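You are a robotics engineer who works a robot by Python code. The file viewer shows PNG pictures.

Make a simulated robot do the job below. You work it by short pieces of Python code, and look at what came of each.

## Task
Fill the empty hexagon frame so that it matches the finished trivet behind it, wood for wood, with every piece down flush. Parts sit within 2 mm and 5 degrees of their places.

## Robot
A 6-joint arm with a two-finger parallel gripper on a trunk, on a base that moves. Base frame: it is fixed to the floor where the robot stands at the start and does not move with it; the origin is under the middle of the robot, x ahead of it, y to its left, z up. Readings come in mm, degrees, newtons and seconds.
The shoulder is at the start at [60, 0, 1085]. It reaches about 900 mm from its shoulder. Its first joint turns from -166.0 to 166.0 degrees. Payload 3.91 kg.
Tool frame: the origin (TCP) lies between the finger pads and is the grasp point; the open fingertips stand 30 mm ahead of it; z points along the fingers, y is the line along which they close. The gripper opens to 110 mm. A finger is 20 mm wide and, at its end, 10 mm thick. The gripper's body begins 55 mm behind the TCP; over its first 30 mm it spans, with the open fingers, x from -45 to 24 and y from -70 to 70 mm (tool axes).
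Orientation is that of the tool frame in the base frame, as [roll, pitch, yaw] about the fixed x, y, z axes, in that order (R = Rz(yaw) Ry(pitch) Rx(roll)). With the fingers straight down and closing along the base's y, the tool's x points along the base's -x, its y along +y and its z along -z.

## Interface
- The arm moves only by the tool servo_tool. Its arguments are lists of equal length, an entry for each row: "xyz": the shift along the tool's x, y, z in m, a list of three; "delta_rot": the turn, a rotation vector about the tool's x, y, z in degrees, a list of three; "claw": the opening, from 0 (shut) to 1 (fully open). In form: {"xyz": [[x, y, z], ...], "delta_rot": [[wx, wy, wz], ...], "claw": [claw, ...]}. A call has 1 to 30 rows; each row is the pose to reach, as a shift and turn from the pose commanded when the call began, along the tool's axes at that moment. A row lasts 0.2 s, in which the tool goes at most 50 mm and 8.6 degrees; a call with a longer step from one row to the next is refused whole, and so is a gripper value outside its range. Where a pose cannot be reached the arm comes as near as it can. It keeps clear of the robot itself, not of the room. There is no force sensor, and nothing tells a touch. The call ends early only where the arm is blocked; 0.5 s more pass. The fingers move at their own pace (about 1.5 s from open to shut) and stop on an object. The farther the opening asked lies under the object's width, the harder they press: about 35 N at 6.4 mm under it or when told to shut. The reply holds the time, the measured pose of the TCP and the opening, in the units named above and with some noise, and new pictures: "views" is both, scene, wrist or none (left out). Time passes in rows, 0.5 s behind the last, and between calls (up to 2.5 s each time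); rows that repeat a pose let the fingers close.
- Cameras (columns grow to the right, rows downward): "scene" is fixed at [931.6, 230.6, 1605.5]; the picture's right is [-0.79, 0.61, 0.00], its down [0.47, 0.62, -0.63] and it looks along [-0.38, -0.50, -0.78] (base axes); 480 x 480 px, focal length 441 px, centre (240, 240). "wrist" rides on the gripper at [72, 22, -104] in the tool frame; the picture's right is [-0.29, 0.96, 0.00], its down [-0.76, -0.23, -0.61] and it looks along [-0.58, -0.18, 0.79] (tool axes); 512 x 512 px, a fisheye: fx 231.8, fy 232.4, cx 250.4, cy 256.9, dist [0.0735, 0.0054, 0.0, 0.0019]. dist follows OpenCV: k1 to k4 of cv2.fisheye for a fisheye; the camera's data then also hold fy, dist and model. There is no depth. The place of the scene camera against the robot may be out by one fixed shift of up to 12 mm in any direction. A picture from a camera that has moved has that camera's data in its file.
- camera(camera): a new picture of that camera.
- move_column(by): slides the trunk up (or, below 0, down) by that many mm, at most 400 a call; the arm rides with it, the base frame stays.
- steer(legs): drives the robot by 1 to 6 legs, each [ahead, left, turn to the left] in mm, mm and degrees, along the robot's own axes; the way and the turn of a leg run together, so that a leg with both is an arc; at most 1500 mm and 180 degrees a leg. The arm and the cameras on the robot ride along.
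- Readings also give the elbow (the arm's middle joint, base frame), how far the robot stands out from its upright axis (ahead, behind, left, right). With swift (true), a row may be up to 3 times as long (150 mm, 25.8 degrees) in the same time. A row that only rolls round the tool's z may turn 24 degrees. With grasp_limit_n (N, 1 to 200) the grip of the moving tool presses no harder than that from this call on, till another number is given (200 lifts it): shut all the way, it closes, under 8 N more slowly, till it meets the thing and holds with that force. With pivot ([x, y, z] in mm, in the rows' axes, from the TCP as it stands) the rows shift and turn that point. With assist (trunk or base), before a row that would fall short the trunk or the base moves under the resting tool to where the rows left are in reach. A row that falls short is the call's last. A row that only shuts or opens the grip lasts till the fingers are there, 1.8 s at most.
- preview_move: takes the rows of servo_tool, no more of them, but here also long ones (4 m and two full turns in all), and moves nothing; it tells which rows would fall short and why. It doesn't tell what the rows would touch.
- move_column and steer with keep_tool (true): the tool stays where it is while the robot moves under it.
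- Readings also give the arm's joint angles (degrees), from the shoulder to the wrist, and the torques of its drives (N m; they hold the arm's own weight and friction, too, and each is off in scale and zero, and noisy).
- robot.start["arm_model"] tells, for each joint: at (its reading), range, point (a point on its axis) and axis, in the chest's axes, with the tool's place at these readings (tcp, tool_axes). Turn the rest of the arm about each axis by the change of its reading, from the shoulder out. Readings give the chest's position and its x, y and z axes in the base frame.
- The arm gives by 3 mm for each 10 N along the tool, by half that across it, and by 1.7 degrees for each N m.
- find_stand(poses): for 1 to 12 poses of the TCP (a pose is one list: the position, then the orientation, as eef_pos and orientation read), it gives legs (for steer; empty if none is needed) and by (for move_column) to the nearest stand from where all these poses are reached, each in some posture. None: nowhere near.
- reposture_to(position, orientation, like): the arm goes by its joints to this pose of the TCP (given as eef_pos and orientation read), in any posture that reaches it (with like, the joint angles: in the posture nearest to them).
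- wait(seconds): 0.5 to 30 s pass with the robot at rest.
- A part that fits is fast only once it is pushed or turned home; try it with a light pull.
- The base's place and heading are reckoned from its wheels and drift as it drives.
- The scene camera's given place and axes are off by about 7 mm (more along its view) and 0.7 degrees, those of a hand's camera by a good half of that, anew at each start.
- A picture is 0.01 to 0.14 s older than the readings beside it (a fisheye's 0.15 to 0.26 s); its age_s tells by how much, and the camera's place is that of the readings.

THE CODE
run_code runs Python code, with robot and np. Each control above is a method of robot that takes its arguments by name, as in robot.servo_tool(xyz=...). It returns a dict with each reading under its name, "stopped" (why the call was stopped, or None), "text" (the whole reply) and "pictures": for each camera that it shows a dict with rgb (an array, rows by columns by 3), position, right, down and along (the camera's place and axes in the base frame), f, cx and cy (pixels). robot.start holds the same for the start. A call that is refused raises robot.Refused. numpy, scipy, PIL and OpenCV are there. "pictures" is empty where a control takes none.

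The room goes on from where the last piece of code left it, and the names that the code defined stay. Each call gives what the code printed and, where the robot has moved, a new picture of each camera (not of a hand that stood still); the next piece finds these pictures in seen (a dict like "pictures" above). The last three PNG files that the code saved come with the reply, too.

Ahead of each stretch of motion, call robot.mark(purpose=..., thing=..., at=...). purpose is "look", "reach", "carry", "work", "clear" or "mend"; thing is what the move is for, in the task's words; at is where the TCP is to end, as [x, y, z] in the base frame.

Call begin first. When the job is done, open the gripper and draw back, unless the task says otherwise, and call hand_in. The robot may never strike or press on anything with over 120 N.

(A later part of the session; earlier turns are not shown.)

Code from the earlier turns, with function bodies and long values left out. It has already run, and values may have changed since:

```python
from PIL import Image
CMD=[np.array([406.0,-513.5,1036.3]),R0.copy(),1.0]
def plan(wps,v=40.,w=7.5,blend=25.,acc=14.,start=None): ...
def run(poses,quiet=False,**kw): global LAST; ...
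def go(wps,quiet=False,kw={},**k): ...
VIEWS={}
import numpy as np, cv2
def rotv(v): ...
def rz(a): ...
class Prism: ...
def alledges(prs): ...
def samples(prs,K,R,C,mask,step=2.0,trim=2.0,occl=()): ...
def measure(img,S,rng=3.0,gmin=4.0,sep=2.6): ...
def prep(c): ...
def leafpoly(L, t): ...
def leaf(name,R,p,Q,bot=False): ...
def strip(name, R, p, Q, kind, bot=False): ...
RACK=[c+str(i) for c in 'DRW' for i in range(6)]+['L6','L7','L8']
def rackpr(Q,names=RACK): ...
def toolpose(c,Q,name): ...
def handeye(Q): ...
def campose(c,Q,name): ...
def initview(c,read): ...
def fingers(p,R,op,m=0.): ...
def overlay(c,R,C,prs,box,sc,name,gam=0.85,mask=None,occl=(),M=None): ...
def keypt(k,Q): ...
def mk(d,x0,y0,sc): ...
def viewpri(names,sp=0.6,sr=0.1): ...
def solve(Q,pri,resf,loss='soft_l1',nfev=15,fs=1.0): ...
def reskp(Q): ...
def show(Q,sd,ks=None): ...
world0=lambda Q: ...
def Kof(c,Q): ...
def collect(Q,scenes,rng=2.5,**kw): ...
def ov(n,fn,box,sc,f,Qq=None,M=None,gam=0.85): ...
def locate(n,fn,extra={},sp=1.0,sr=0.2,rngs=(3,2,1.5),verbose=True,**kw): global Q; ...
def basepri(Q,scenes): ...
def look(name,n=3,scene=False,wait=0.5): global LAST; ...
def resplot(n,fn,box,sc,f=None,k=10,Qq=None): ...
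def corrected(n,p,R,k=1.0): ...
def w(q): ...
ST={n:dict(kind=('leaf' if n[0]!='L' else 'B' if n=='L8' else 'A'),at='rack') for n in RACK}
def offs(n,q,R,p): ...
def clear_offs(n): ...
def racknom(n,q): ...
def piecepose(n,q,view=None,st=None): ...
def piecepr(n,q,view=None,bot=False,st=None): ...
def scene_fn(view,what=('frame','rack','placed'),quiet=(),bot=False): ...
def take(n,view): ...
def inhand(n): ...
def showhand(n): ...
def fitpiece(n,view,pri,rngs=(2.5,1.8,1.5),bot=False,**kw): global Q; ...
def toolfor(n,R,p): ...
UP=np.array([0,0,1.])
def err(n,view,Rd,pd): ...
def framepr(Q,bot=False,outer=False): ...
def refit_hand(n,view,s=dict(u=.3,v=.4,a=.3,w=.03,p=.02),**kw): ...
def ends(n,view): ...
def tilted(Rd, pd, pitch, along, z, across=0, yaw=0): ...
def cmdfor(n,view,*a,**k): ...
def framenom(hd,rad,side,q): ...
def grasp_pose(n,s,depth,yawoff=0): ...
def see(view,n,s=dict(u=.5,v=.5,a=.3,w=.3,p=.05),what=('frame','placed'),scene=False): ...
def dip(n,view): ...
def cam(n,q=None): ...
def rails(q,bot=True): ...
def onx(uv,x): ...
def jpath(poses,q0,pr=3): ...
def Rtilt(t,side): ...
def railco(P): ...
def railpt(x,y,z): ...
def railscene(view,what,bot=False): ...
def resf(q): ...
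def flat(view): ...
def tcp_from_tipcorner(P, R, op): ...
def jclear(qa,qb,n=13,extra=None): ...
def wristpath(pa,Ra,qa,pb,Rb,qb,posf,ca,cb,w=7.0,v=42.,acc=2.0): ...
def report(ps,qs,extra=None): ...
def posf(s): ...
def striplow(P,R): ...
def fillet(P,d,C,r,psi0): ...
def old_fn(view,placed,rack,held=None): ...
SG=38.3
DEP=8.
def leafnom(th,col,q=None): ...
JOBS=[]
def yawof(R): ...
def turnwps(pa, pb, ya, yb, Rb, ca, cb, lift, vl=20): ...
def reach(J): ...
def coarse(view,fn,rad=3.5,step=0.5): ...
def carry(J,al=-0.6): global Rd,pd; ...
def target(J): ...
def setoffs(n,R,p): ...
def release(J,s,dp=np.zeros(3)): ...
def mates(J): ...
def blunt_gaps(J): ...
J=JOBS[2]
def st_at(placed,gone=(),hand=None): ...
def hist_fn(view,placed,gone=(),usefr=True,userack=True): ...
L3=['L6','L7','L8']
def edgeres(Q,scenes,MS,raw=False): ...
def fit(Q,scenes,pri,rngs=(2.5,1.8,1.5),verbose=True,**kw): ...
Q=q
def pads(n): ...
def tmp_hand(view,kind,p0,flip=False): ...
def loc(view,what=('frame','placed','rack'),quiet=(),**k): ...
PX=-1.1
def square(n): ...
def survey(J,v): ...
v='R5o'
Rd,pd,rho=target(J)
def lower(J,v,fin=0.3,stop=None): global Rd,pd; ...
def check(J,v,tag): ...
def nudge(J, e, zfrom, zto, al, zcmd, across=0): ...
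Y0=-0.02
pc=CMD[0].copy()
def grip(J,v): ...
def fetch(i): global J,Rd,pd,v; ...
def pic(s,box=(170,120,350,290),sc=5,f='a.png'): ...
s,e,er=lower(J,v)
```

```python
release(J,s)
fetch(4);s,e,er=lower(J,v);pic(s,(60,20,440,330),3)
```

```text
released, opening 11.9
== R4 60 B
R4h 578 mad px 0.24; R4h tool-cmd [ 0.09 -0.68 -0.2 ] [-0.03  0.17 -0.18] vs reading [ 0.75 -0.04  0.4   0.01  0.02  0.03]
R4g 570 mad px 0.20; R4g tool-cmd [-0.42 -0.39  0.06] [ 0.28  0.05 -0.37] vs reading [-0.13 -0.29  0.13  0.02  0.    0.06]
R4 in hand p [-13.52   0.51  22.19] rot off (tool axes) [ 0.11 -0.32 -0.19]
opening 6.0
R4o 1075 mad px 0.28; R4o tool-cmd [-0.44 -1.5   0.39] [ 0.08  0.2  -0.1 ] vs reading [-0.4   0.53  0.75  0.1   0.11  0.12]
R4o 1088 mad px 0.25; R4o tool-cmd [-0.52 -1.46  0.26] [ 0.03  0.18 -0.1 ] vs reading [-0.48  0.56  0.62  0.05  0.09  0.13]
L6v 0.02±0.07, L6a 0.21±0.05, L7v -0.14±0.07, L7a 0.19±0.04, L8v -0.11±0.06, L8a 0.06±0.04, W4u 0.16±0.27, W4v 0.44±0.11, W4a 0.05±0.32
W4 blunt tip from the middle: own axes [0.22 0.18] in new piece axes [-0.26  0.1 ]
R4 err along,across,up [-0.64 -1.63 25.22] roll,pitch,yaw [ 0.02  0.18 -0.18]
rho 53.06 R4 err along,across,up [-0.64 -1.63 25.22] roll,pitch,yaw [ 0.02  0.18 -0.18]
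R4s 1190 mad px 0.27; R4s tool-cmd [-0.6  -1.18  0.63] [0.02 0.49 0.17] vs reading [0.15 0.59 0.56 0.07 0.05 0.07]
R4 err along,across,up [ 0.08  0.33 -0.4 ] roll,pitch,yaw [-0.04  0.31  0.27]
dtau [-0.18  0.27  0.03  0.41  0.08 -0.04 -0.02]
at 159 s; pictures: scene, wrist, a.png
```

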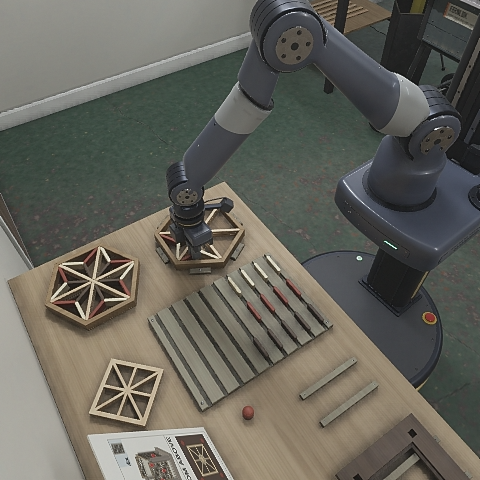

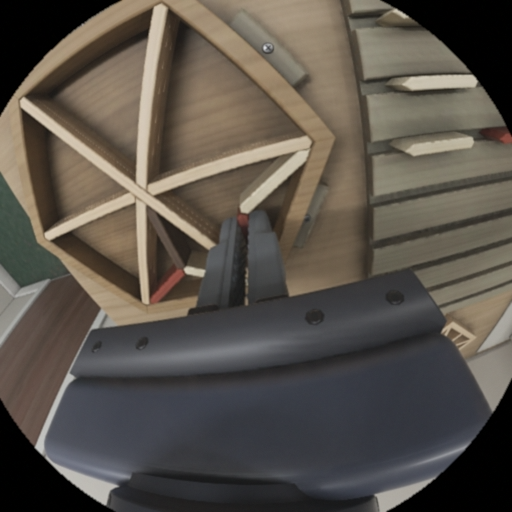

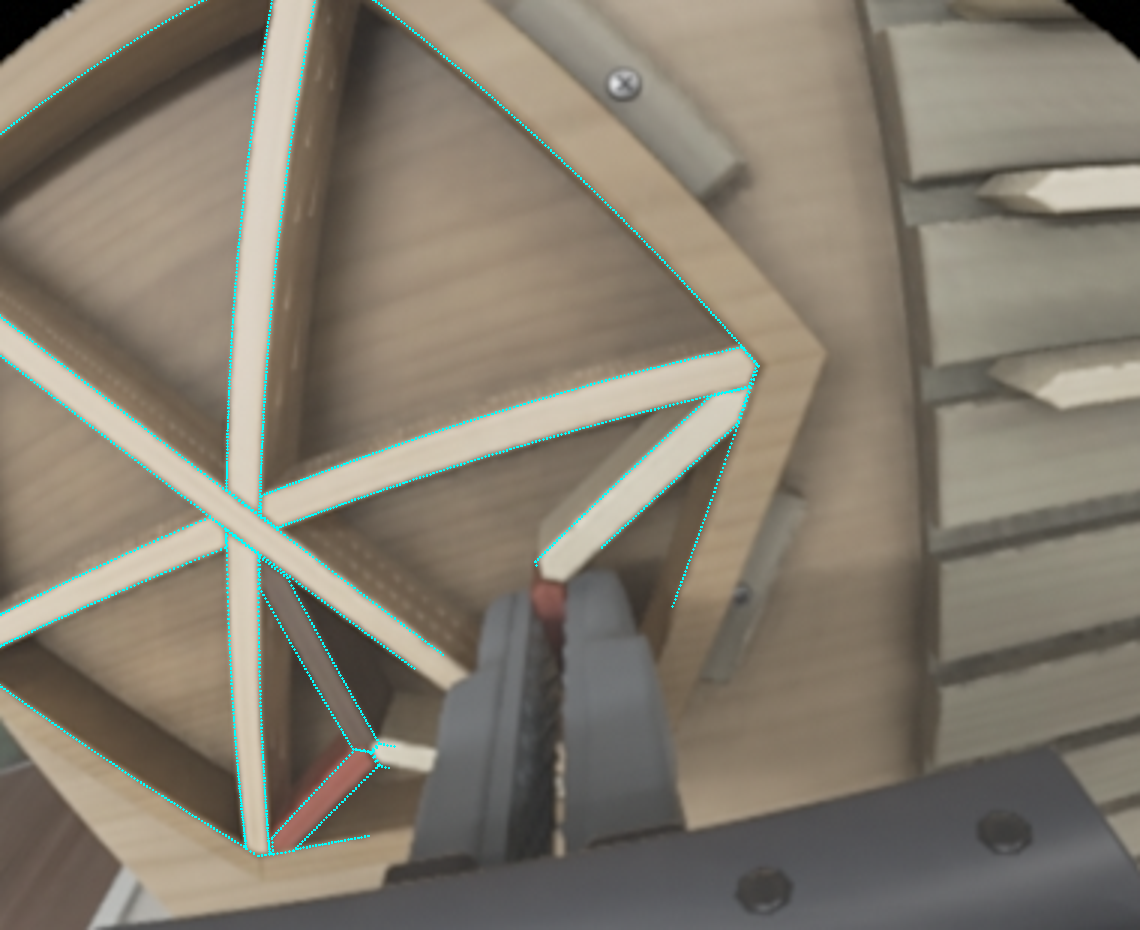

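```python
release(J,s)
fetch(5);s,e,er=lower(J,v,stop=13.5);pic(s)
```

```text
released, opening 12.0
== D4 60 S
D4h 604 mad px 0.34; D4h tool-cmd [ 0.44 -1.17  0.4 ] [-0.46  0.16 -0.16] vs reading [-0.32  0.08  0.49  0.02  0.01  0.05]
D4g 573 mad px 0.32; D4g tool-cmd [ 0.08 -0.83  0.53] [-0.19 -0.16 -0.37] vs reading [-0.36  0.4  -0.46 -0.01 -0.03 -0.02]
D4 in hand p [11.38 -0.33 22.07] rot off (tool axes) [-0.31  0.3  -0.21]
opening 6.2
D4o 1130 mad px 0.30; D4o tool-cmd [-0.03 -1.26  0.05] [0.08 0.28 0.05] vs reading [ 0.18 -0.31  0.17  0.06 -0.05  0.06]
D4o 1148 mad px 0.22; D4o tool-cmd [ 0.03 -1.17  0.05] [0.04 0.29 0.03] vs reading [ 0.24 -0.22  0.17  0.02 -0.04  0.05]
L6v -0.06±0.07, L6a 0.11±0.05, L7v -0.03±0.06, L7a 0.32±0.04, L8v -0.06±0.06, L8a 0.00±0.04, W4u 0.16±0.30, W4v 0.45±0.20, W4a 0.02±0.57, R4u -0.27±0.30, R4v 0.45±0.40, R4a 0.35±0.60
W4 blunt tip from the middle: own axes [0.18 0.24] in new piece axes [ 0.12 -0.27]
R4 blunt tip from the middle: own axes [0.34 0.15] in new piece axes [-0.3   0.22]
D4 err along,across,up [ 0.73  0.79 25.08] roll,pitch,yaw [-0.27 -0.13 -0.25]
rho 53.07 D4 err along,across,up [ 0.73  0.79 25.08] roll,pitch,yaw [-0.27 -0.13 -0.25]
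D4s 1189 mad px 0.25; D4s tool-cmd [-0.35 -1.63 -0.  ] [-0.14  0.22 -0.19] vs reading [-0.82  0.05  0.5  -0.07  0.05 -0.03]
D4 err along,across,up [ 0.38 -0.04 13.47] roll,pitch,yaw [ 0.16 -0.11 -0.23]
dtau [-0.21 -0.25 -0.1   0.25 -0.03 -0.01 -0.02]
at 172 s; pictures: scene, wrist, a.png
```

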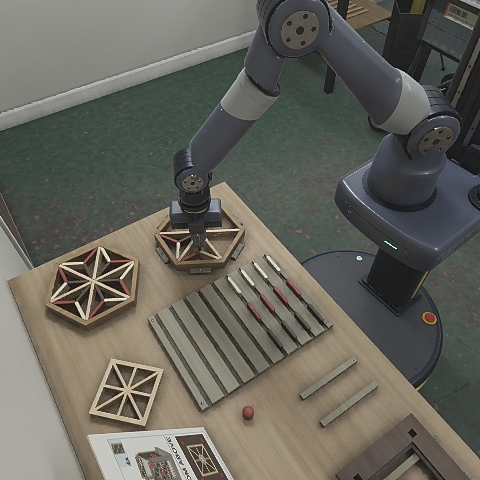

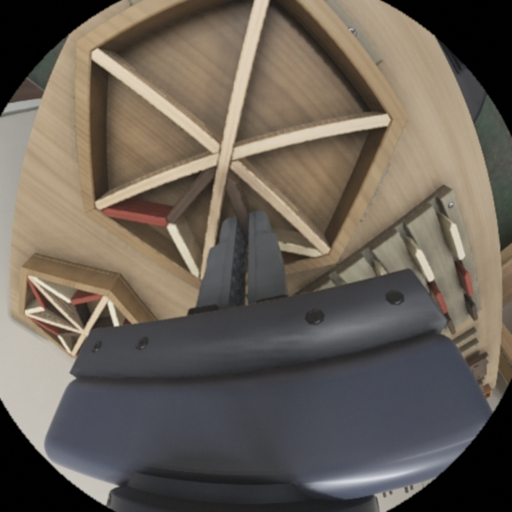

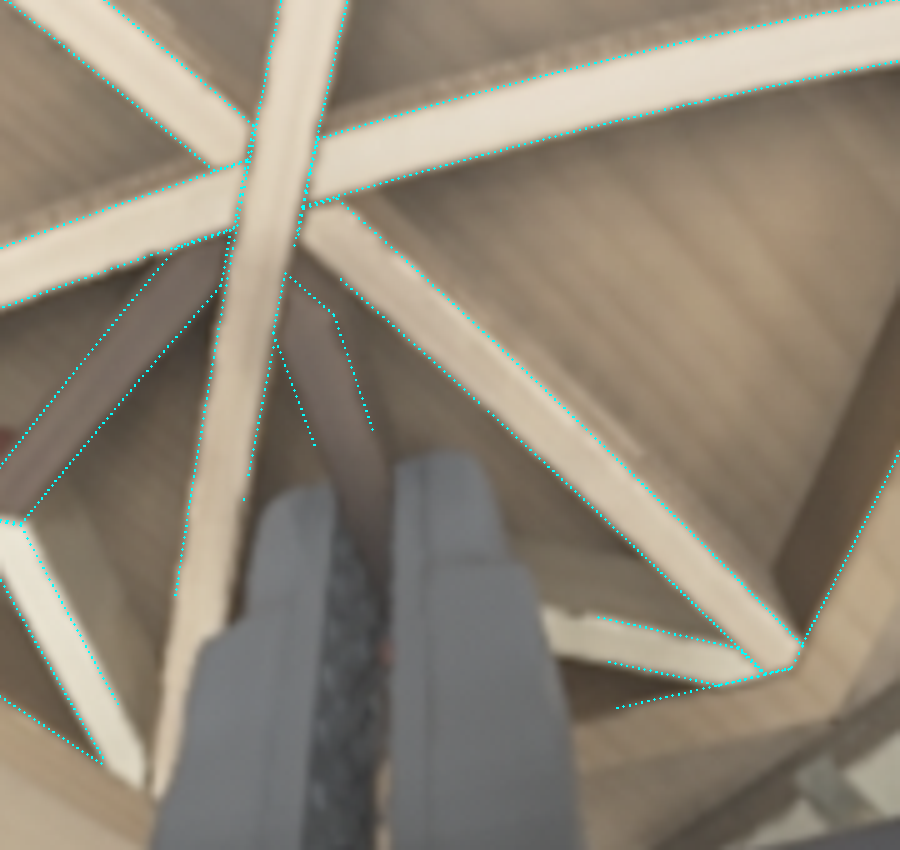

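```python
def finish(J,v,e):
    d=Rd[:,0]*np.clip(-0.05-e[0],-.4,.4)*.7+Rd[:,1]*np.clip(-e[1],-.4,.4)*.5
    go([(CMD[0]+d-UP*(e[2]+0.9),CMD[1],0)],v=7,acc=4,quiet=True)
    return check(J,v,'u')
def seated(e,er):
    assert e[2]<0.8 and np.abs(e[:2]).max()<1.0 and np.abs(er).max()<1.2,'not seated'
def place(i):
    global s,e,er
    fetch(i)
    if J['j']<2:s,e,er=lower(J,v)
    else:
        s,e,er=lower(J,v,stop=13.5);assert e[2]<15.3,'resistance';s,e,er=finish(J,v,e)
    seated(e,er)
s,e,er=finish(J,v,e);seated(e,er);release(J,s)
place(6);a=pic(s,(20,0,440,330),2,None);release(J,s)
place(7);b=pic(s,(20,0,440,330),2,None)
im=Image.new('RGB',(1680,660));im.paste(a,(0,0));im.paste(b,(840,0));im.save('a.png')
```

```text
D4u 1248 mad px 0.27; D4u tool-cmd [-0.43 -1.71  0.77] [-0.17  0.22 -0.19] vs reading [ 0.05 -0.92  0.08 -0.06  0.01  0.08]
D4 err along,across,up [ 0.22 -0.03 -0.12] roll,pitch,yaw [ 0.19 -0.14 -0.22]
dtau [-0.1   0.03 -0.01  0.69 -0.06  0.08 -0.02]
released, opening 12.1
== W3 120 S
W3h 651 mad px 0.28; W3h tool-cmd [ 0.19 -1.07  0.09] [-0.25  0.26 -0.06] vs reading [ 0.14  0.06  0.7  -0.02  0.01  0.13]
W3g 535 mad px 0.24; W3g tool-cmd [ 0.56 -0.75  0.2 ] [-0.2   0.23 -0.09] vs reading [-0.13 -0.61  0.48 -0.   -0.02  0.01]
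W3 in hand p [11.32  0.33 22.1 ] rot off (tool axes) [-0.03  0.06 -0.03]
opening 5.8
W3o 460 mad px 0.28; W3o tool-cmd [ 0.05 -1.04 -0.45] [ 0.1   0.33 -0.22] vs reading [ 0.83 -0.21  0.23 -0.02  0.    0.  ]
W3o 460 mad px 0.27; W3o tool-cmd [ 0.02 -1.08 -0.47] [ 0.11  0.32 -0.22] vs reading [ 0.8  -0.26  0.22 -0.01 -0.    0.01]
L6v -0.06±0.08, L6a 0.10±0.06, L7v -0.08±0.09, L7a 0.31±0.05, L8v -0.12±0.09, L8a 0.03±0.06
W3 err along,across,up [-0.69  0.83 24.6 ] roll,pitch,yaw [-0.09 -0.33 -0.13]
rho 52.95 W3 err along,across,up [-0.69  0.83 24.6 ] roll,pitch,yaw [-0.09 -0.33 -0.13]
W3s 431 mad px 0.31; W3s tool-cmd [ 0.4  -1.04  0.52] [-0.14  0.31 -0.26] vs reading [-0.34 -0.02  0.02 -0.02  0.02 -0.04]
W3 err along,across,up [-0.08  0.02  0.28] roll,pitch,yaw [ 0.25  0.03 -0.04]
dtau [-0.23  0.5   0.16  1.4   0.13  0.32  0.02]
released, opening 11.8
== R3 120 B
R3h 466 mad px 0.26; R3h tool-cmd [0.75 0.18 0.85] [0.23 0.14 0.14] vs reading [-0.47  0.35 -0.28 -0.   -0.    0.  ]
R3g 478 mad px 0.24; R3g tool-cmd [ 1.05 -0.25  0.04] [ 0.08  0.07 -0.23] vs reading [ 1.02 -0.59  0.07  0.02  0.02  0.05]
R3 in hand p [-12.68  -0.3   21.22] rot off (tool axes) [ 0.08  0.15 -0.37]
opening 5.7
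R3o 1180 mad px 0.29; R3o tool-cmd [ 0.49 -2.28  0.19] [ 0.02  0.15 -0.51] vs reading [ 0.2  -1.71  0.37 -0.07  0.05 -0.03]
R3o 1191 mad px 0.27; R3o tool-cmd [ 0.44 -2.32  0.17] [ 0.02  0.12 -0.49] vs reading [ 0.15 -1.75  0.35 -0.06  0.02 -0.01]
L6v -0.01±0.06, L6a 0.05±0.04, L7v -0.05±0.07, L7a 0.29±0.05, L8v -0.15±0.06, L8a 0.13±0.04, W3u 0.21±0.26, W3v 0.26±0.11, W3a -0.17±0.32
W3 blunt tip from the middle: own axes [0.19 0.08] in new piece axes [-0.16  0.12]
R3 err along,across,up [-1.71 -1.95 25.16] roll,pitch,yaw [ 0.12  0.05 -0.64]
rho 52.89 R3 err along,across,up [-1.71 -1.95 25.16] roll,pitch,yaw [ 0.12  0.05 -0.64]
R3s 1267 mad px 0.33; R3s tool-cmd [ 0.11 -2.49  1.05] [-0.02  0.16 -0.46] vs reading [ 0.   -0.73 -0.2  -0.05  0.12 -0.08]
R3 err along,across,up [-0.04  0.19  0.17] roll,pitch,yaw [0.01 0.06 0.03]
dtau [-0.57  0.94 -0.07  1.26  0.09  0.36 -0.04]
at 200 s; pictures: scene, wrist, a.png
```

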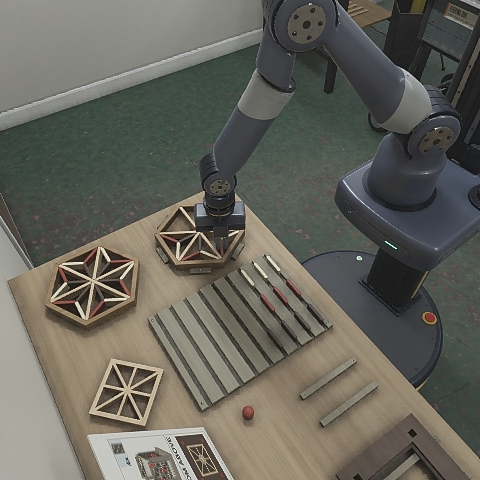

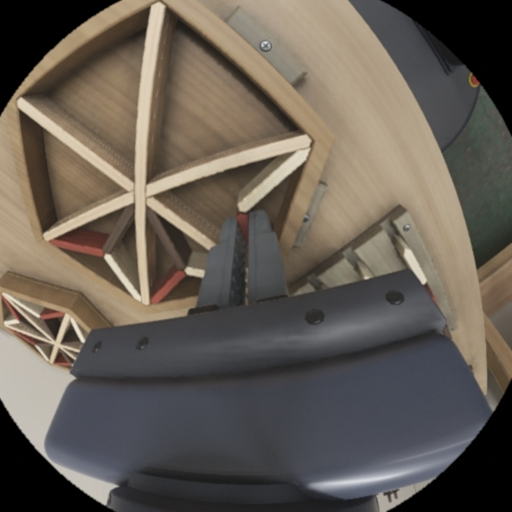

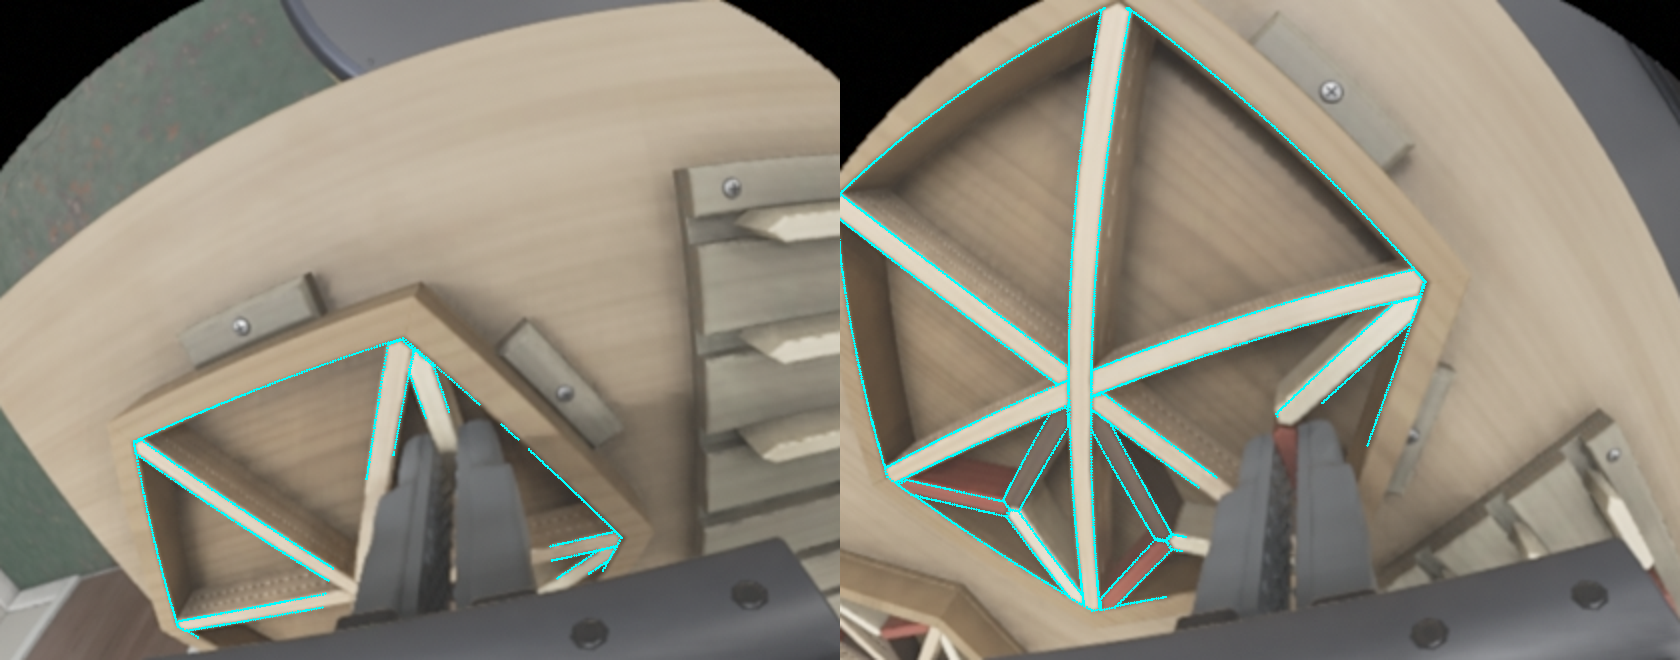

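```python
def bias():
    L=[c['p']-c['cmd'][0] for k,c in VIEWS.items() if k[-1] in'ho' and 'p' in c][-5:];b=np.mean(L,0);b[2]=0;return b
_tw=turnwps
def turnwps(pa,pb,*a,**k):return _tw(pa,pb-bias(),*a,**k)
print(bias())
release(J,s)
place(8);a=pic(s,(20,0,440,330),2,None);release(J,s)
place(9);b=pic(s,(20,0,440,330),2,None)
im=Image.new('RGB',(1680,660));im.paste(a,(0,0));im.paste(b,(840,0));im.save('a.png')
```

```text
[ 0.29 -1.09  0.  ]
released, opening 11.9
== D3 120 S
D3h 519 mad px 0.41; D3h tool-cmd [ 0.43 -1.63  0.09] [-0.13  0.2  -0.23] vs reading [-0.21 -0.3  -0.27  0.    0.01  0.02]
D3g 478 mad px 0.40; D3g tool-cmd [ 1.19 -1.23 -0.55] [ 0.07  0.22 -0.05] vs reading [ 0.41 -0.33 -0.57  0.05 -0.01  0.13]
D3 in hand p [11.48  0.74 21.31] rot off (tool axes) [0.03 0.2  0.18]
opening 6.1
D3o 1242 mad px 0.34; D3o tool-cmd [ 1.51 -1.71  0.68] [-0.22  0.13 -0.24] vs reading [ 1.34 -0.1   0.84 -0.08  0.02 -0.01]
D3o 1288 mad px 0.26; D3o tool-cmd [ 1.5  -1.81  0.67] [-0.21  0.12 -0.22] vs reading [ 1.33 -0.2   0.83 -0.07  0.01  0.01]
L6v 0.18±0.06, L6a 0.02±0.04, L7v -0.03±0.06, L7a 0.25±0.05, L8v -0.18±0.06, L8a 0.20±0.04, W3u 0.23±0.29, W3v 0.59±0.20, W3a -0.21±0.55, R3u -0.52±0.30, R3v 0.40±0.40, R3a 0.18±0.60
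W3 blunt tip from the middle: own axes [0.19 0.4 ] in new piece axes [ 0.24 -0.36]
R3 blunt tip from the middle: own axes [0.19 0.18] in new piece axes [-0.25  0.08]
D3 err along,across,up [ 0.73  0.93 25.69] roll,pitch,yaw [-0.2  -0.13 -0.52]
rho 53.17 D3 err along,across,up [ 0.73  0.93 25.69] roll,pitch,yaw [-0.2  -0.13 -0.52]
D3s 1317 mad px 0.28; D3s tool-cmd [ 1.14 -1.51  0.32] [-0.36  0.21 -0.23] vs reading [ 0.96  0.45  0.47 -0.09  0.05 -0.1 ]
D3 err along,across,up [-0.64 -0.26 13.17] roll,pitch,yaw [-0.15 -0.1  -0.01]
dtau [ 0.56  0.11  0.13  0.1  -0.17  0.    0.04]
D3u 1359 mad px 0.26; D3u tool-cmd [ 1.05 -1.35  1.64] [-0.38  0.28 -0.27] vs reading [ 0.59  0.99  0.33 -0.07  0.04 -0.07]
D3 err along,across,up [-0.55 -0.17  0.41] roll,pitch,yaw [-0.22 -0.08 -0.05]
dtau [-0.09  0.43  0.11  0.63 -0.07 -0.07  0.03]
released, opening 11.5
== R2 180 S
R2h 537 mad px 0.35; R2h tool-cmd [ 0.88 -1.25  0.56] [-0.19  0.06 -0.2 ] vs reading [-0.12 -0.55 -0.02 -0.04  0.   -0.1 ]
R2g 494 mad px 0.34; R2g tool-cmd [ 0.43 -1.3  -0.09] [-0.15  0.05 -0.37] vs reading [-0.2   0.08 -0.57 -0.   -0.01 -0.14]
R2 in hand p [10.88 -0.49 21.34] rot off (tool axes) [-0.02  0.04 -0.17]
opening 5.7
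R2o 901 mad px 0.31; R2o tool-cmd [ 0.54 -0.82  0.54] [ 0.18  0.1  -0.01] vs reading [ 1.27  0.57 -0.14 -0.05 -0.06 -0.01]
R2o 925 mad px 0.30; R2o tool-cmd [ 0.45 -0.81  0.66] [ 0.19  0.1  -0.  ] vs reading [ 1.18  0.58 -0.02 -0.04 -0.06 -0.  ]
L6v 0.17±0.08, L6a 0.02±0.06, L7v -0.07±0.07, L7a 0.24±0.05, L8v -0.25±0.07, L8a 0.23±0.05
R2 err along,across,up [ 0.75 -0.2  25.7 ] roll,pitch,yaw [ 0.01 -0.21 -0.15]
rho 52.77 R2 err along,across,up [ 0.75 -0.2  25.7 ] roll,pitch,yaw [ 0.01 -0.21 -0.15]
R2s 891 mad px 0.33; R2s tool-cmd [ 0.5  -1.15  1.66] [ 0.32  0.07 -0.14] vs reading [-0.64 -0.32  0.28  0.    0.01  0.04]
R2 err along,across,up [0.01 0.05 0.32] roll,pitch,yaw [-0.09 -0.1  -0.14]
dtau [-0.08  0.64  0.1   1.49  0.04  0.19 -0.04]
at 227 s; pictures: scene, wrist, a.png
```

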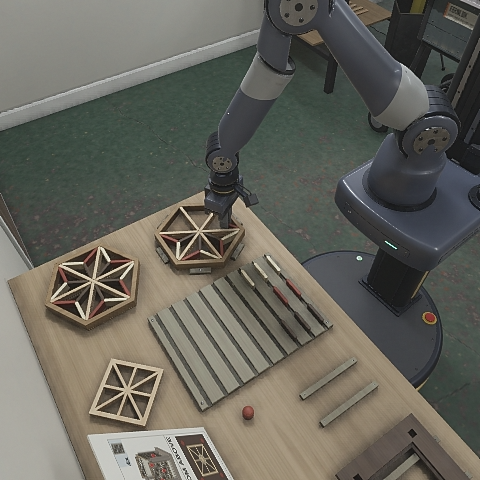

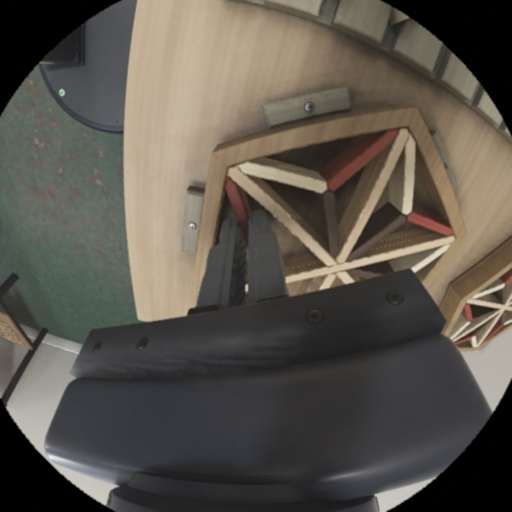

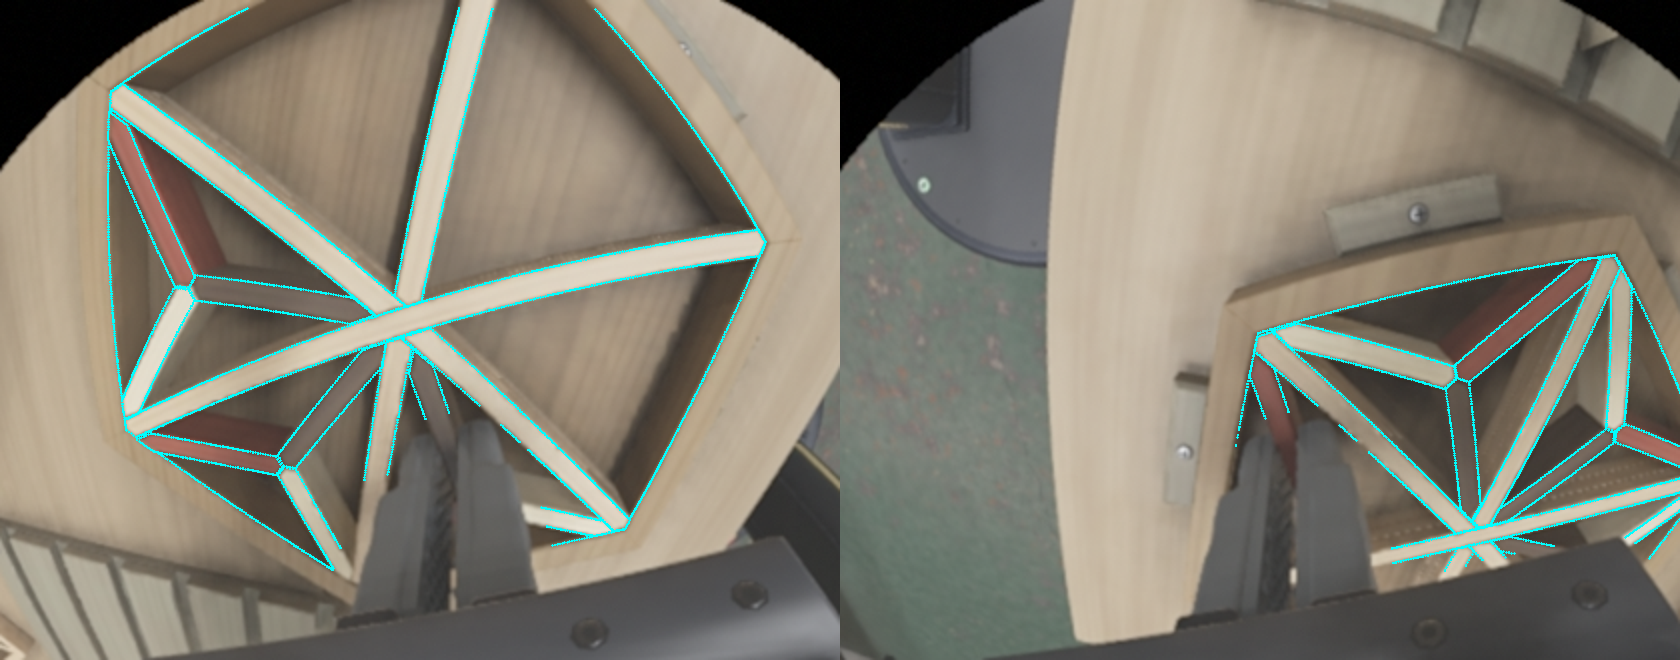

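```python
def two(i,j):
    release(J,s)
    place(i);a=pic(s,(20,0,440,330),2,None);release(J,s)
    place(j);b=pic(s,(20,0,440,330),2,None)
    im=Image.new('RGB',(1680,660));im.paste(a,(0,0));im.paste(b,(840,0));im.save('a.png')
two(10,11)
```

```text
released, opening 11.9
== D2 180 B
D2h 94 mad px 0.23; D2h tool-cmd [ 0.83 -0.27 -1.2 ] [-0.08  0.11 -0.14] vs reading [-0.67  0.17  0.54  0.    0.01  0.  ]
D2g 79 mad px 0.27; D2g tool-cmd [ 0.49 -0.72 -0.15] [ 0.06  0.04 -0.33] vs reading [ 0.09  0.47 -0.19  0.   -0.    0.  ]
D2 in hand p [-12.74   0.3   23.02] rot off (tool axes) [ 0.06 -0.14 -0.19]
opening 6.0
D2o 670 mad px 0.45; D2o tool-cmd [ 1.18 -1.16 -1.58] [ 0.21  0.13 -0.09] vs reading [ 0.55 -0.73 -0.61  0.01 -0.03  0.07]
D2o 707 mad px 0.42; D2o tool-cmd [ 1.09 -1.17 -1.53] [ 0.22  0.12 -0.09] vs reading [ 0.47 -0.74 -0.55  0.02 -0.04  0.07]
L6v 0.14±0.09, L6a 0.02±0.05, L7v -0.06±0.08, L7a 0.24±0.05, L8v -0.09±0.08, L8a 0.16±0.05, R2u -0.54±0.29, R2v 0.51±0.11, R2a -0.10±0.38
R2 blunt tip from the middle: own axes [-0.    0.47] in new piece axes [-0.41 -0.24]
D2 err along,across,up [-0.33  0.27 23.44] roll,pitch,yaw [ 0.21  0.14 -0.21]
rho 53.09 D2 err along,across,up [-0.33  0.27 23.44] roll,pitch,yaw [ 0.21  0.14 -0.21]
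D2s 624 mad px 0.45; D2s tool-cmd [ 0.18 -1.08 -1.37] [ 0.11 -0.03 -0.32] vs reading [ 0.65 -0.66 -0.51  0.01 -0.04 -0.01]
D2 err along,across,up [-0.56 -0.07 -0.51] roll,pitch,yaw [-0.1  -0.16 -0.23]
dtau [-0.01 -0.55 -0.06  0.33  0.01  0.01  0.  ]
released, opening 11.9
== W2 180 S
W2h 620 mad px 0.27; W2h tool-cmd [ 0.84 -1.05 -0.08] [-0.3   0.26 -0.4 ] vs reading [-0.62  0.09  0.06 -0.    0.02  0.02]
W2g 509 mad px 0.29; W2g tool-cmd [ 0.85 -1.36 -0.15] [-0.21  0.27 -0.31] vs reading [ 0.8  -1.29 -0.42 -0.    0.02  0.06]
W2 in hand p [10.67  0.03 21.91] rot off (tool axes) [0.01 0.09 0.08]
opening 5.6
W2o 492 mad px 0.39; W2o tool-cmd [ 1.16 -1.45 -0.83] [-0.17  0.26 -0.23] vs reading [ 0.67 -0.17 -0.14 -0.03 -0.08  0.  ]
W2o 506 mad px 0.36; W2o tool-cmd [ 1.18 -1.48 -0.75] [-0.17  0.25 -0.23] vs reading [ 0.68 -0.2  -0.05 -0.03 -0.08  0.01]
L6v 0.22±0.09, L6a 0.06±0.06, L7v 0.02±0.09, L7a 0.27±0.06, L8v -0.10±0.09, L8a 0.14±0.06, R2u -0.54±0.30, R2v 0.37±0.21, R2a -0.21±0.57, D2u -0.51±0.30, D2v -0.27±0.40, D2a -0.11±0.60
R2 blunt tip from the middle: own axes [0.06 0.37] in new piece axes [ 0.29 -0.24]
D2 blunt tip from the middle: own axes [-0.29  0.1 ] in new piece axes [ 0.06 -0.3 ]
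W2 err along,across,up [-0.13  0.32 24.31] roll,pitch,yaw [-0.11 -0.28 -0.22]
rho 53.13 W2 err along,across,up [-0.13  0.32 24.31] roll,pitch,yaw [-0.11 -0.28 -0.22]
W2s 494 mad px 0.32; W2s tool-cmd [ 1.5  -0.93 -1.29] [-0.22  0.14 -0.21] vs reading [ 1.43 -0.01 -0.54 -0.04 -0.07  0.02]
W2 err along,across,up [-0.89  0.01 12.96] roll,pitch,yaw [0.12 0.02 0.02]
dtau [ 0.33  0.27 -0.17  0.73  0.02  0.25  0.02]
W2u 453 mad px 0.36; W2u tool-cmd [ 1.32 -1.06 -0.37] [-0.13  0.1  -0.18] vs reading [ 1.14  0.17  0.09 -0.06 -0.06  0.03]
W2 err along,across,up [-0.44 -0.08 -0.01] roll,pitch,yaw [0.1  0.12 0.05]
dtau [ 0.83  0.57 -0.08  1.31 -0.16  0.41  0.09]
at 253 s; pictures: scene, wrist, a.png
```

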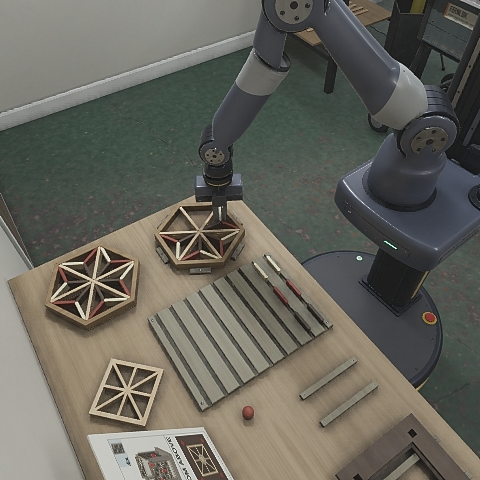

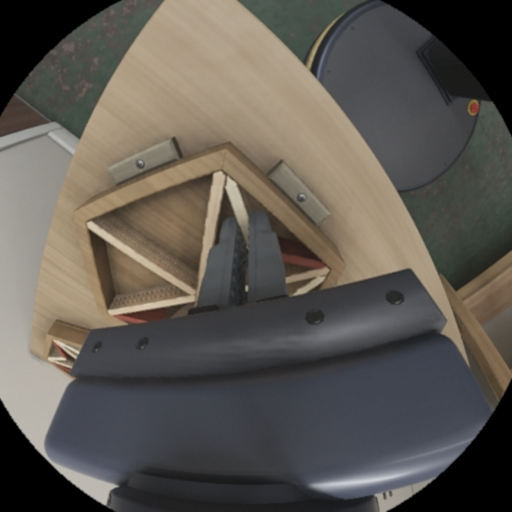

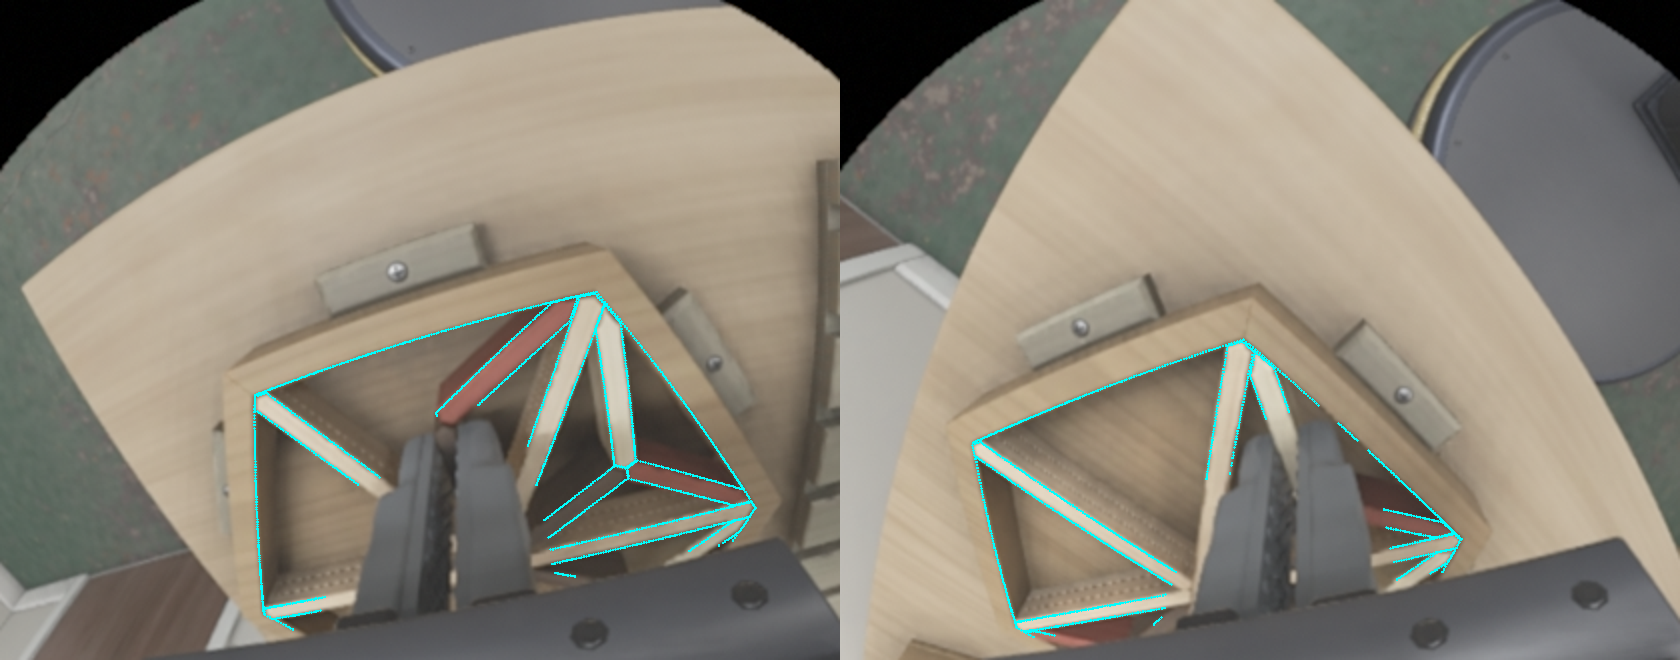

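```python
def ribs(q):
    R=rz(q['ra']-90);p=np.array([q['rx'],q['ry'],q['zt']+q['hr']]);out=[];a,b=q['bu0'],q['bu1'];g=q['bg']/2
    for i in range(-1,9):
        y0=(i-3)*36+g if i>=0 else -3*36-q['be'];y1=(i-2)*36-g if i<8 else 5*36+q['be']
        out.append(Prism('rib%d'%i,[(a,y0),(b,y0),(b,y1),(a,y1)],-4,q['bh'],R,p))
    return out
Q.update(bu0=-115.,bu1=115.,bg=8.4,bh=7.,be=18.)
def rk(gone):
    rack=[n for n in RACK if n not in gone]
    def fn(q):
        L=rackpr(q,rack)
        for p in L:p.top=[]
        return ribs(q)+L
    return fn
done=[K['n'] for K in JOBS]
scb={v_:rk(L3+done[:done.index(v_[:2])]) for v_ in('D5h','W5h','R4h','W3h','R3h','D3h','R2h','W2h')}
q,sd,M=fit(Q,scb,dict(bu0=(-115,4),bu1=(115,4),bg=(8.4,1),bh=(7,2),be=(18,4)),rngs=(4,3,2,1.5));show(q,sd)
a=ov('R2h',ribs,(30,0,480,320),1.8,None,q);b=ov('D2h',ribs,(30,0,480,320),1.8,None,q)
im=Image.new('RGB',(1620,576));im.paste(a,(0,0));im.paste(b,(810,0));im.save('a.png')
```

```text
D5h 1585 mad px 0.63; W5h 1804 mad px 0.45; R4h 1669 mad px 0.41; W3h 916 mad px 0.56; R3h 1762 mad px 0.49; D3h 1774 mad px 0.84; R2h 1804 mad px 0.53; W2h 969 mad px 0.50; 
bu0 -116.92±0.05, bu1 117.53±0.04, bg 8.78±0.02, bh 6.46±0.02, be 17.83±0.07
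at 253 s; pictures: a.png
```

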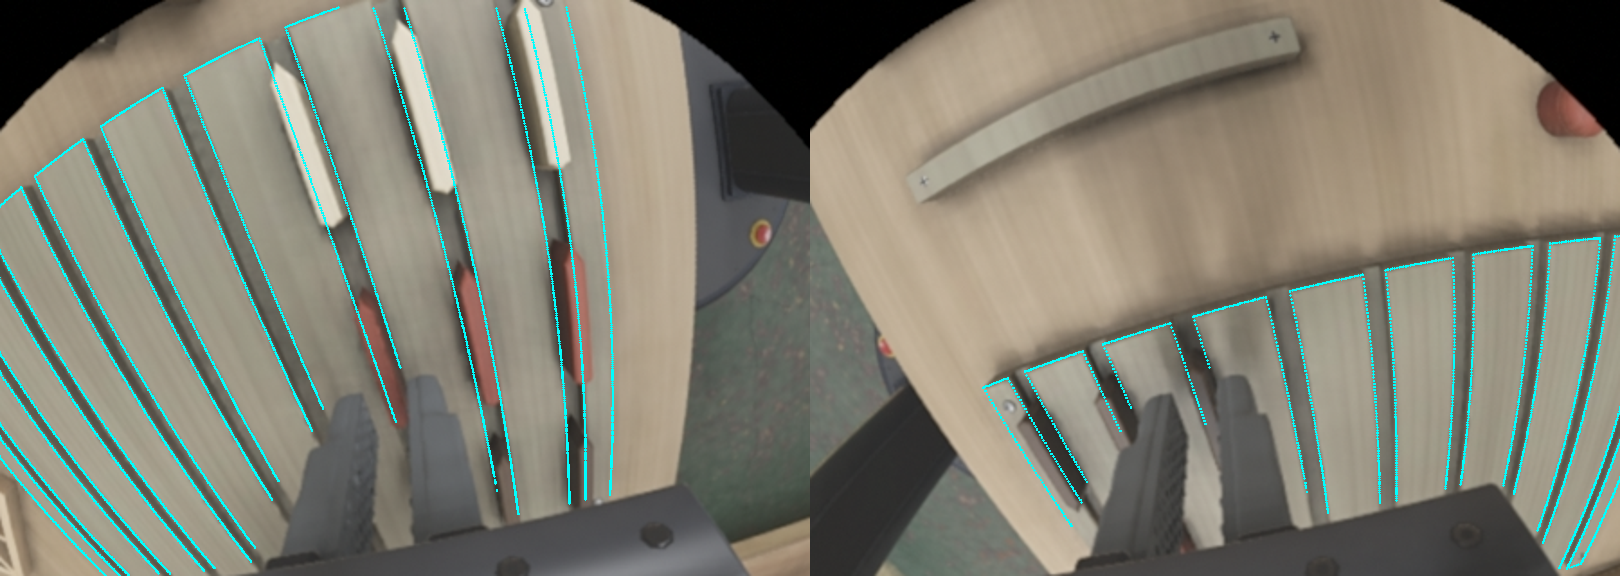

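```python
def ribs(q):
    R=rz(q['ra']-90+q['ba']);p=np.array([q['rx'],q['ry'],q['zt']+q['hr']])+R[:,1]*q['bv'];out=[];a,b=q['bu0'],q['bu1'];g=q['bg']/2
    for i in range(-1,9):
        y0=(i-3)*36+g if i>=0 else -3*36-q['be'];y1=(i-2)*36-g if i<8 else 5*36+q['be']
        out.append(Prism('rib%d'%i,[(a,y0),(b,y0),(b,y1),(a,y1)],-4,q['bh'],R,p))
    return out
q.update(ba=0,bv=0)
def rk2(gone):
    rack=[n for n in RACK if n not in gone];return lambda q:ribs(q)+rackpr(q,rack)
vs=('D5h','W5h','R5h','R4h','W3h','R3h','D3h','R2h','W2h')
scb={v_:rk2(L3+done[:done.index(v_[:2])]) for v_ in vs}
q,sd,M=fit(q,scb,{**dict(bu0=(-117,2),bu1=(117,2),bg=(8.6,1),bh=(6.5,2),be=(18,2),ba=(0,.2),bv=(0,.5)),**viewpri(vs,.8,.07)},rngs=(2,1.5,1.3));show(q,sd,[k for k in sd if '_' not in k])
for k in('bu0','bu1','bg','bh','be','ba','bv'):Q[k]=q[k]
for v_ in vs+('D2h',):
    q2,_,_=fit(Q,{v_:rk(L3+done[:done.index(v_[:2])])},viewpri([v_],.8,.07),rngs=(2,1.5,1.2),verbose=False)
    print(v_,'ribs only minus pieces only',toolpose(VIEWS[v_],q2,v_)[0]-toolpose(VIEWS[v_],Q,v_)[0])
```

```text
D5h 2250 mad px 0.34; W5h 2549 mad px 0.31; R5h 2417 mad px 0.29; R4h 2216 mad px 0.33; W3h 1220 mad px 0.33; R3h 2179 mad px 0.33; D3h 2202 mad px 0.33; R2h 2257 mad px 0.37; W2h 1147 mad px 0.38; 
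bu0 -116.83±0.13, bu1 117.35±0.08, bg 8.62±0.02, bh 6.52±0.04, be 17.79±0.08, ba -0.11±0.01, bv -0.09±0.02
D5h ribs only minus pieces only [0.21 0.21 0.2 ]
W5h ribs only minus pieces only [-0.25 -0.18 -0.15]
R5h ribs only minus pieces only [-0.02 -0.05  0.13]
R4h ribs only minus pieces only [-0.07 -0.14 -0.18]
W3h ribs only minus pieces only [-0.03  0.62  0.02]
R3h ribs only minus pieces only [-0.05 -0.07 -0.2 ]
D3h ribs only minus pieces only [ 0.1  -0.    0.63]
R2h ribs only minus pieces only [-0.02 -0.18 -0.03]
W2h ribs only minus pieces only [-0.12  0.12  0.1 ]
D2h ribs only minus pieces only [ 0.28 -0.1   0.06]
at 253 s; pictures: none, as the robot has not moved
```

```python
def loc(view,what=('frame','placed','rack'),quiet=(),**k):
    f0=scene_fn(view,what,quiet);fn=(lambda q:f0(q)+ribs(q)) if 'rack' in what else f0
    coarse(view,fn);return locate(view,fn,rngs=(2,1.5,1.2),sp=.8,sr=.07,**k)
two(12,13)
```

```text
released, opening 11.8
== R1 240 S
R1h 1927 mad px 0.39; R1h tool-cmd [ 0.03 -0.66 -0.43] [-0.21 -0.14 -0.4 ] vs reading [ 0.17 -0.75  0.28 -0.02  0.09 -0.01]
R1g 1986 mad px 0.38; R1g tool-cmd [ 0.48 -0.7   0.03] [-0.13  0.25 -0.29] vs reading [-0.04 -0.13  1.07 -0.05  0.08 -0.05]
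R1 in hand p [10.97  0.3  22.46] rot off (tool axes) [0.4  0.05 0.11]
opening 5.8
R1o 883 mad px 0.42; R1o tool-cmd [-0.37 -0.98 -1.56] [0.22 0.22 0.09] vs reading [ 0.29 -0.31 -0.62  0.01 -0.06  0.07]
R1o 898 mad px 0.40; R1o tool-cmd [-0.38 -1.01 -1.43] [0.21 0.23 0.1 ] vs reading [ 0.28 -0.34 -0.49  0.01 -0.04  0.08]
L6v 0.28±0.08, L6a 0.10±0.05, L7v 0.02±0.08, L7a 0.28±0.06, L8v -0.04±0.07, L8a 0.10±0.05
R1 err along,across,up [ 1.18 -0.12 23.62] roll,pitch,yaw [-0.19 -0.25  0.13]
rho 52.95 R1 err along,across,up [ 1.18 -0.12 23.62] roll,pitch,yaw [-0.19 -0.25  0.13]
R1s 844 mad px 0.43; R1s tool-cmd [-0.29 -1.03 -0.61] [ 0.08  0.05 -0.25] vs reading [-0.11 -0.68 -0.03 -0.01  0.04  0.03]
R1 err along,across,up [ 0.13 -0.01  0.08] roll,pitch,yaw [ 0.12  0.2  -0.35]
dtau [-0.03 -0.28  0.05  0.45  0.    0.02 -0.01]
released, opening 11.9
== D1 240 B
D1h 1073 mad px 0.34; D1h tool-cmd [ 1.06 -0.33 -0.13] [-0.12 -0.   -0.29] vs reading [ 0.02 -0.52  0.3   0.01  0.03 -0.02]
D1g 971 mad px 0.36; D1g tool-cmd [ 0.91 -1.56 -0.51] [ 0.13  0.08 -0.12] vs reading [ 0.03 -0.23  0.01 -0.   -0.01 -0.05]
D1 in hand p [-12.     0.05  21.57] rot off (tool axes) [-0.11 -0.24  0.17]
opening 5.8
D1o 696 mad px 0.42; D1o tool-cmd [ 0.94 -1.64 -0.8 ] [-0.18  0.02 -0.18] vs reading [ 0.91  0.17 -0.28  0.   -0.    0.12]
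D1o 713 mad px 0.39; D1o tool-cmd [ 0.91 -1.57 -0.81] [-0.19  0.01 -0.2 ] vs reading [ 0.88  0.23 -0.28 -0.01 -0.01  0.11]
L6v 0.13±0.08, L6a 0.03±0.05, L7v -0.03±0.08, L7a 0.26±0.05, L8v -0.04±0.08, L8a 0.10±0.05, R1u -0.30±0.28, R1v -0.03±0.12, R1a -0.33±0.40
R1 blunt tip from the middle: own axes [ 0.21 -0.01] in new piece axes [-0.09  0.19]
D1 err along,across,up [-0.85 -0.59 24.16] roll,pitch,yaw [-0.1   0.16 -0.39]
rho 52.98 D1 err along,across,up [-0.85 -0.59 24.16] roll,pitch,yaw [-0.1   0.16 -0.39]
D1s 656 mad px 0.38; D1s tool-cmd [ 0.88 -1.63 -0.23] [-0.32  0.   -0.17] vs reading [ 1.2  -1.06 -0.03 -0.   -0.    0.11]
D1 err along,across,up [ 0.19 -0.03 -0.14] roll,pitch,yaw [-0.08  0.11  0.03]
dtau [-0.06  0.4   0.06  1.64 -0.11  0.33  0.01]
at 281 s; pictures: scene, wrist, a.png
```

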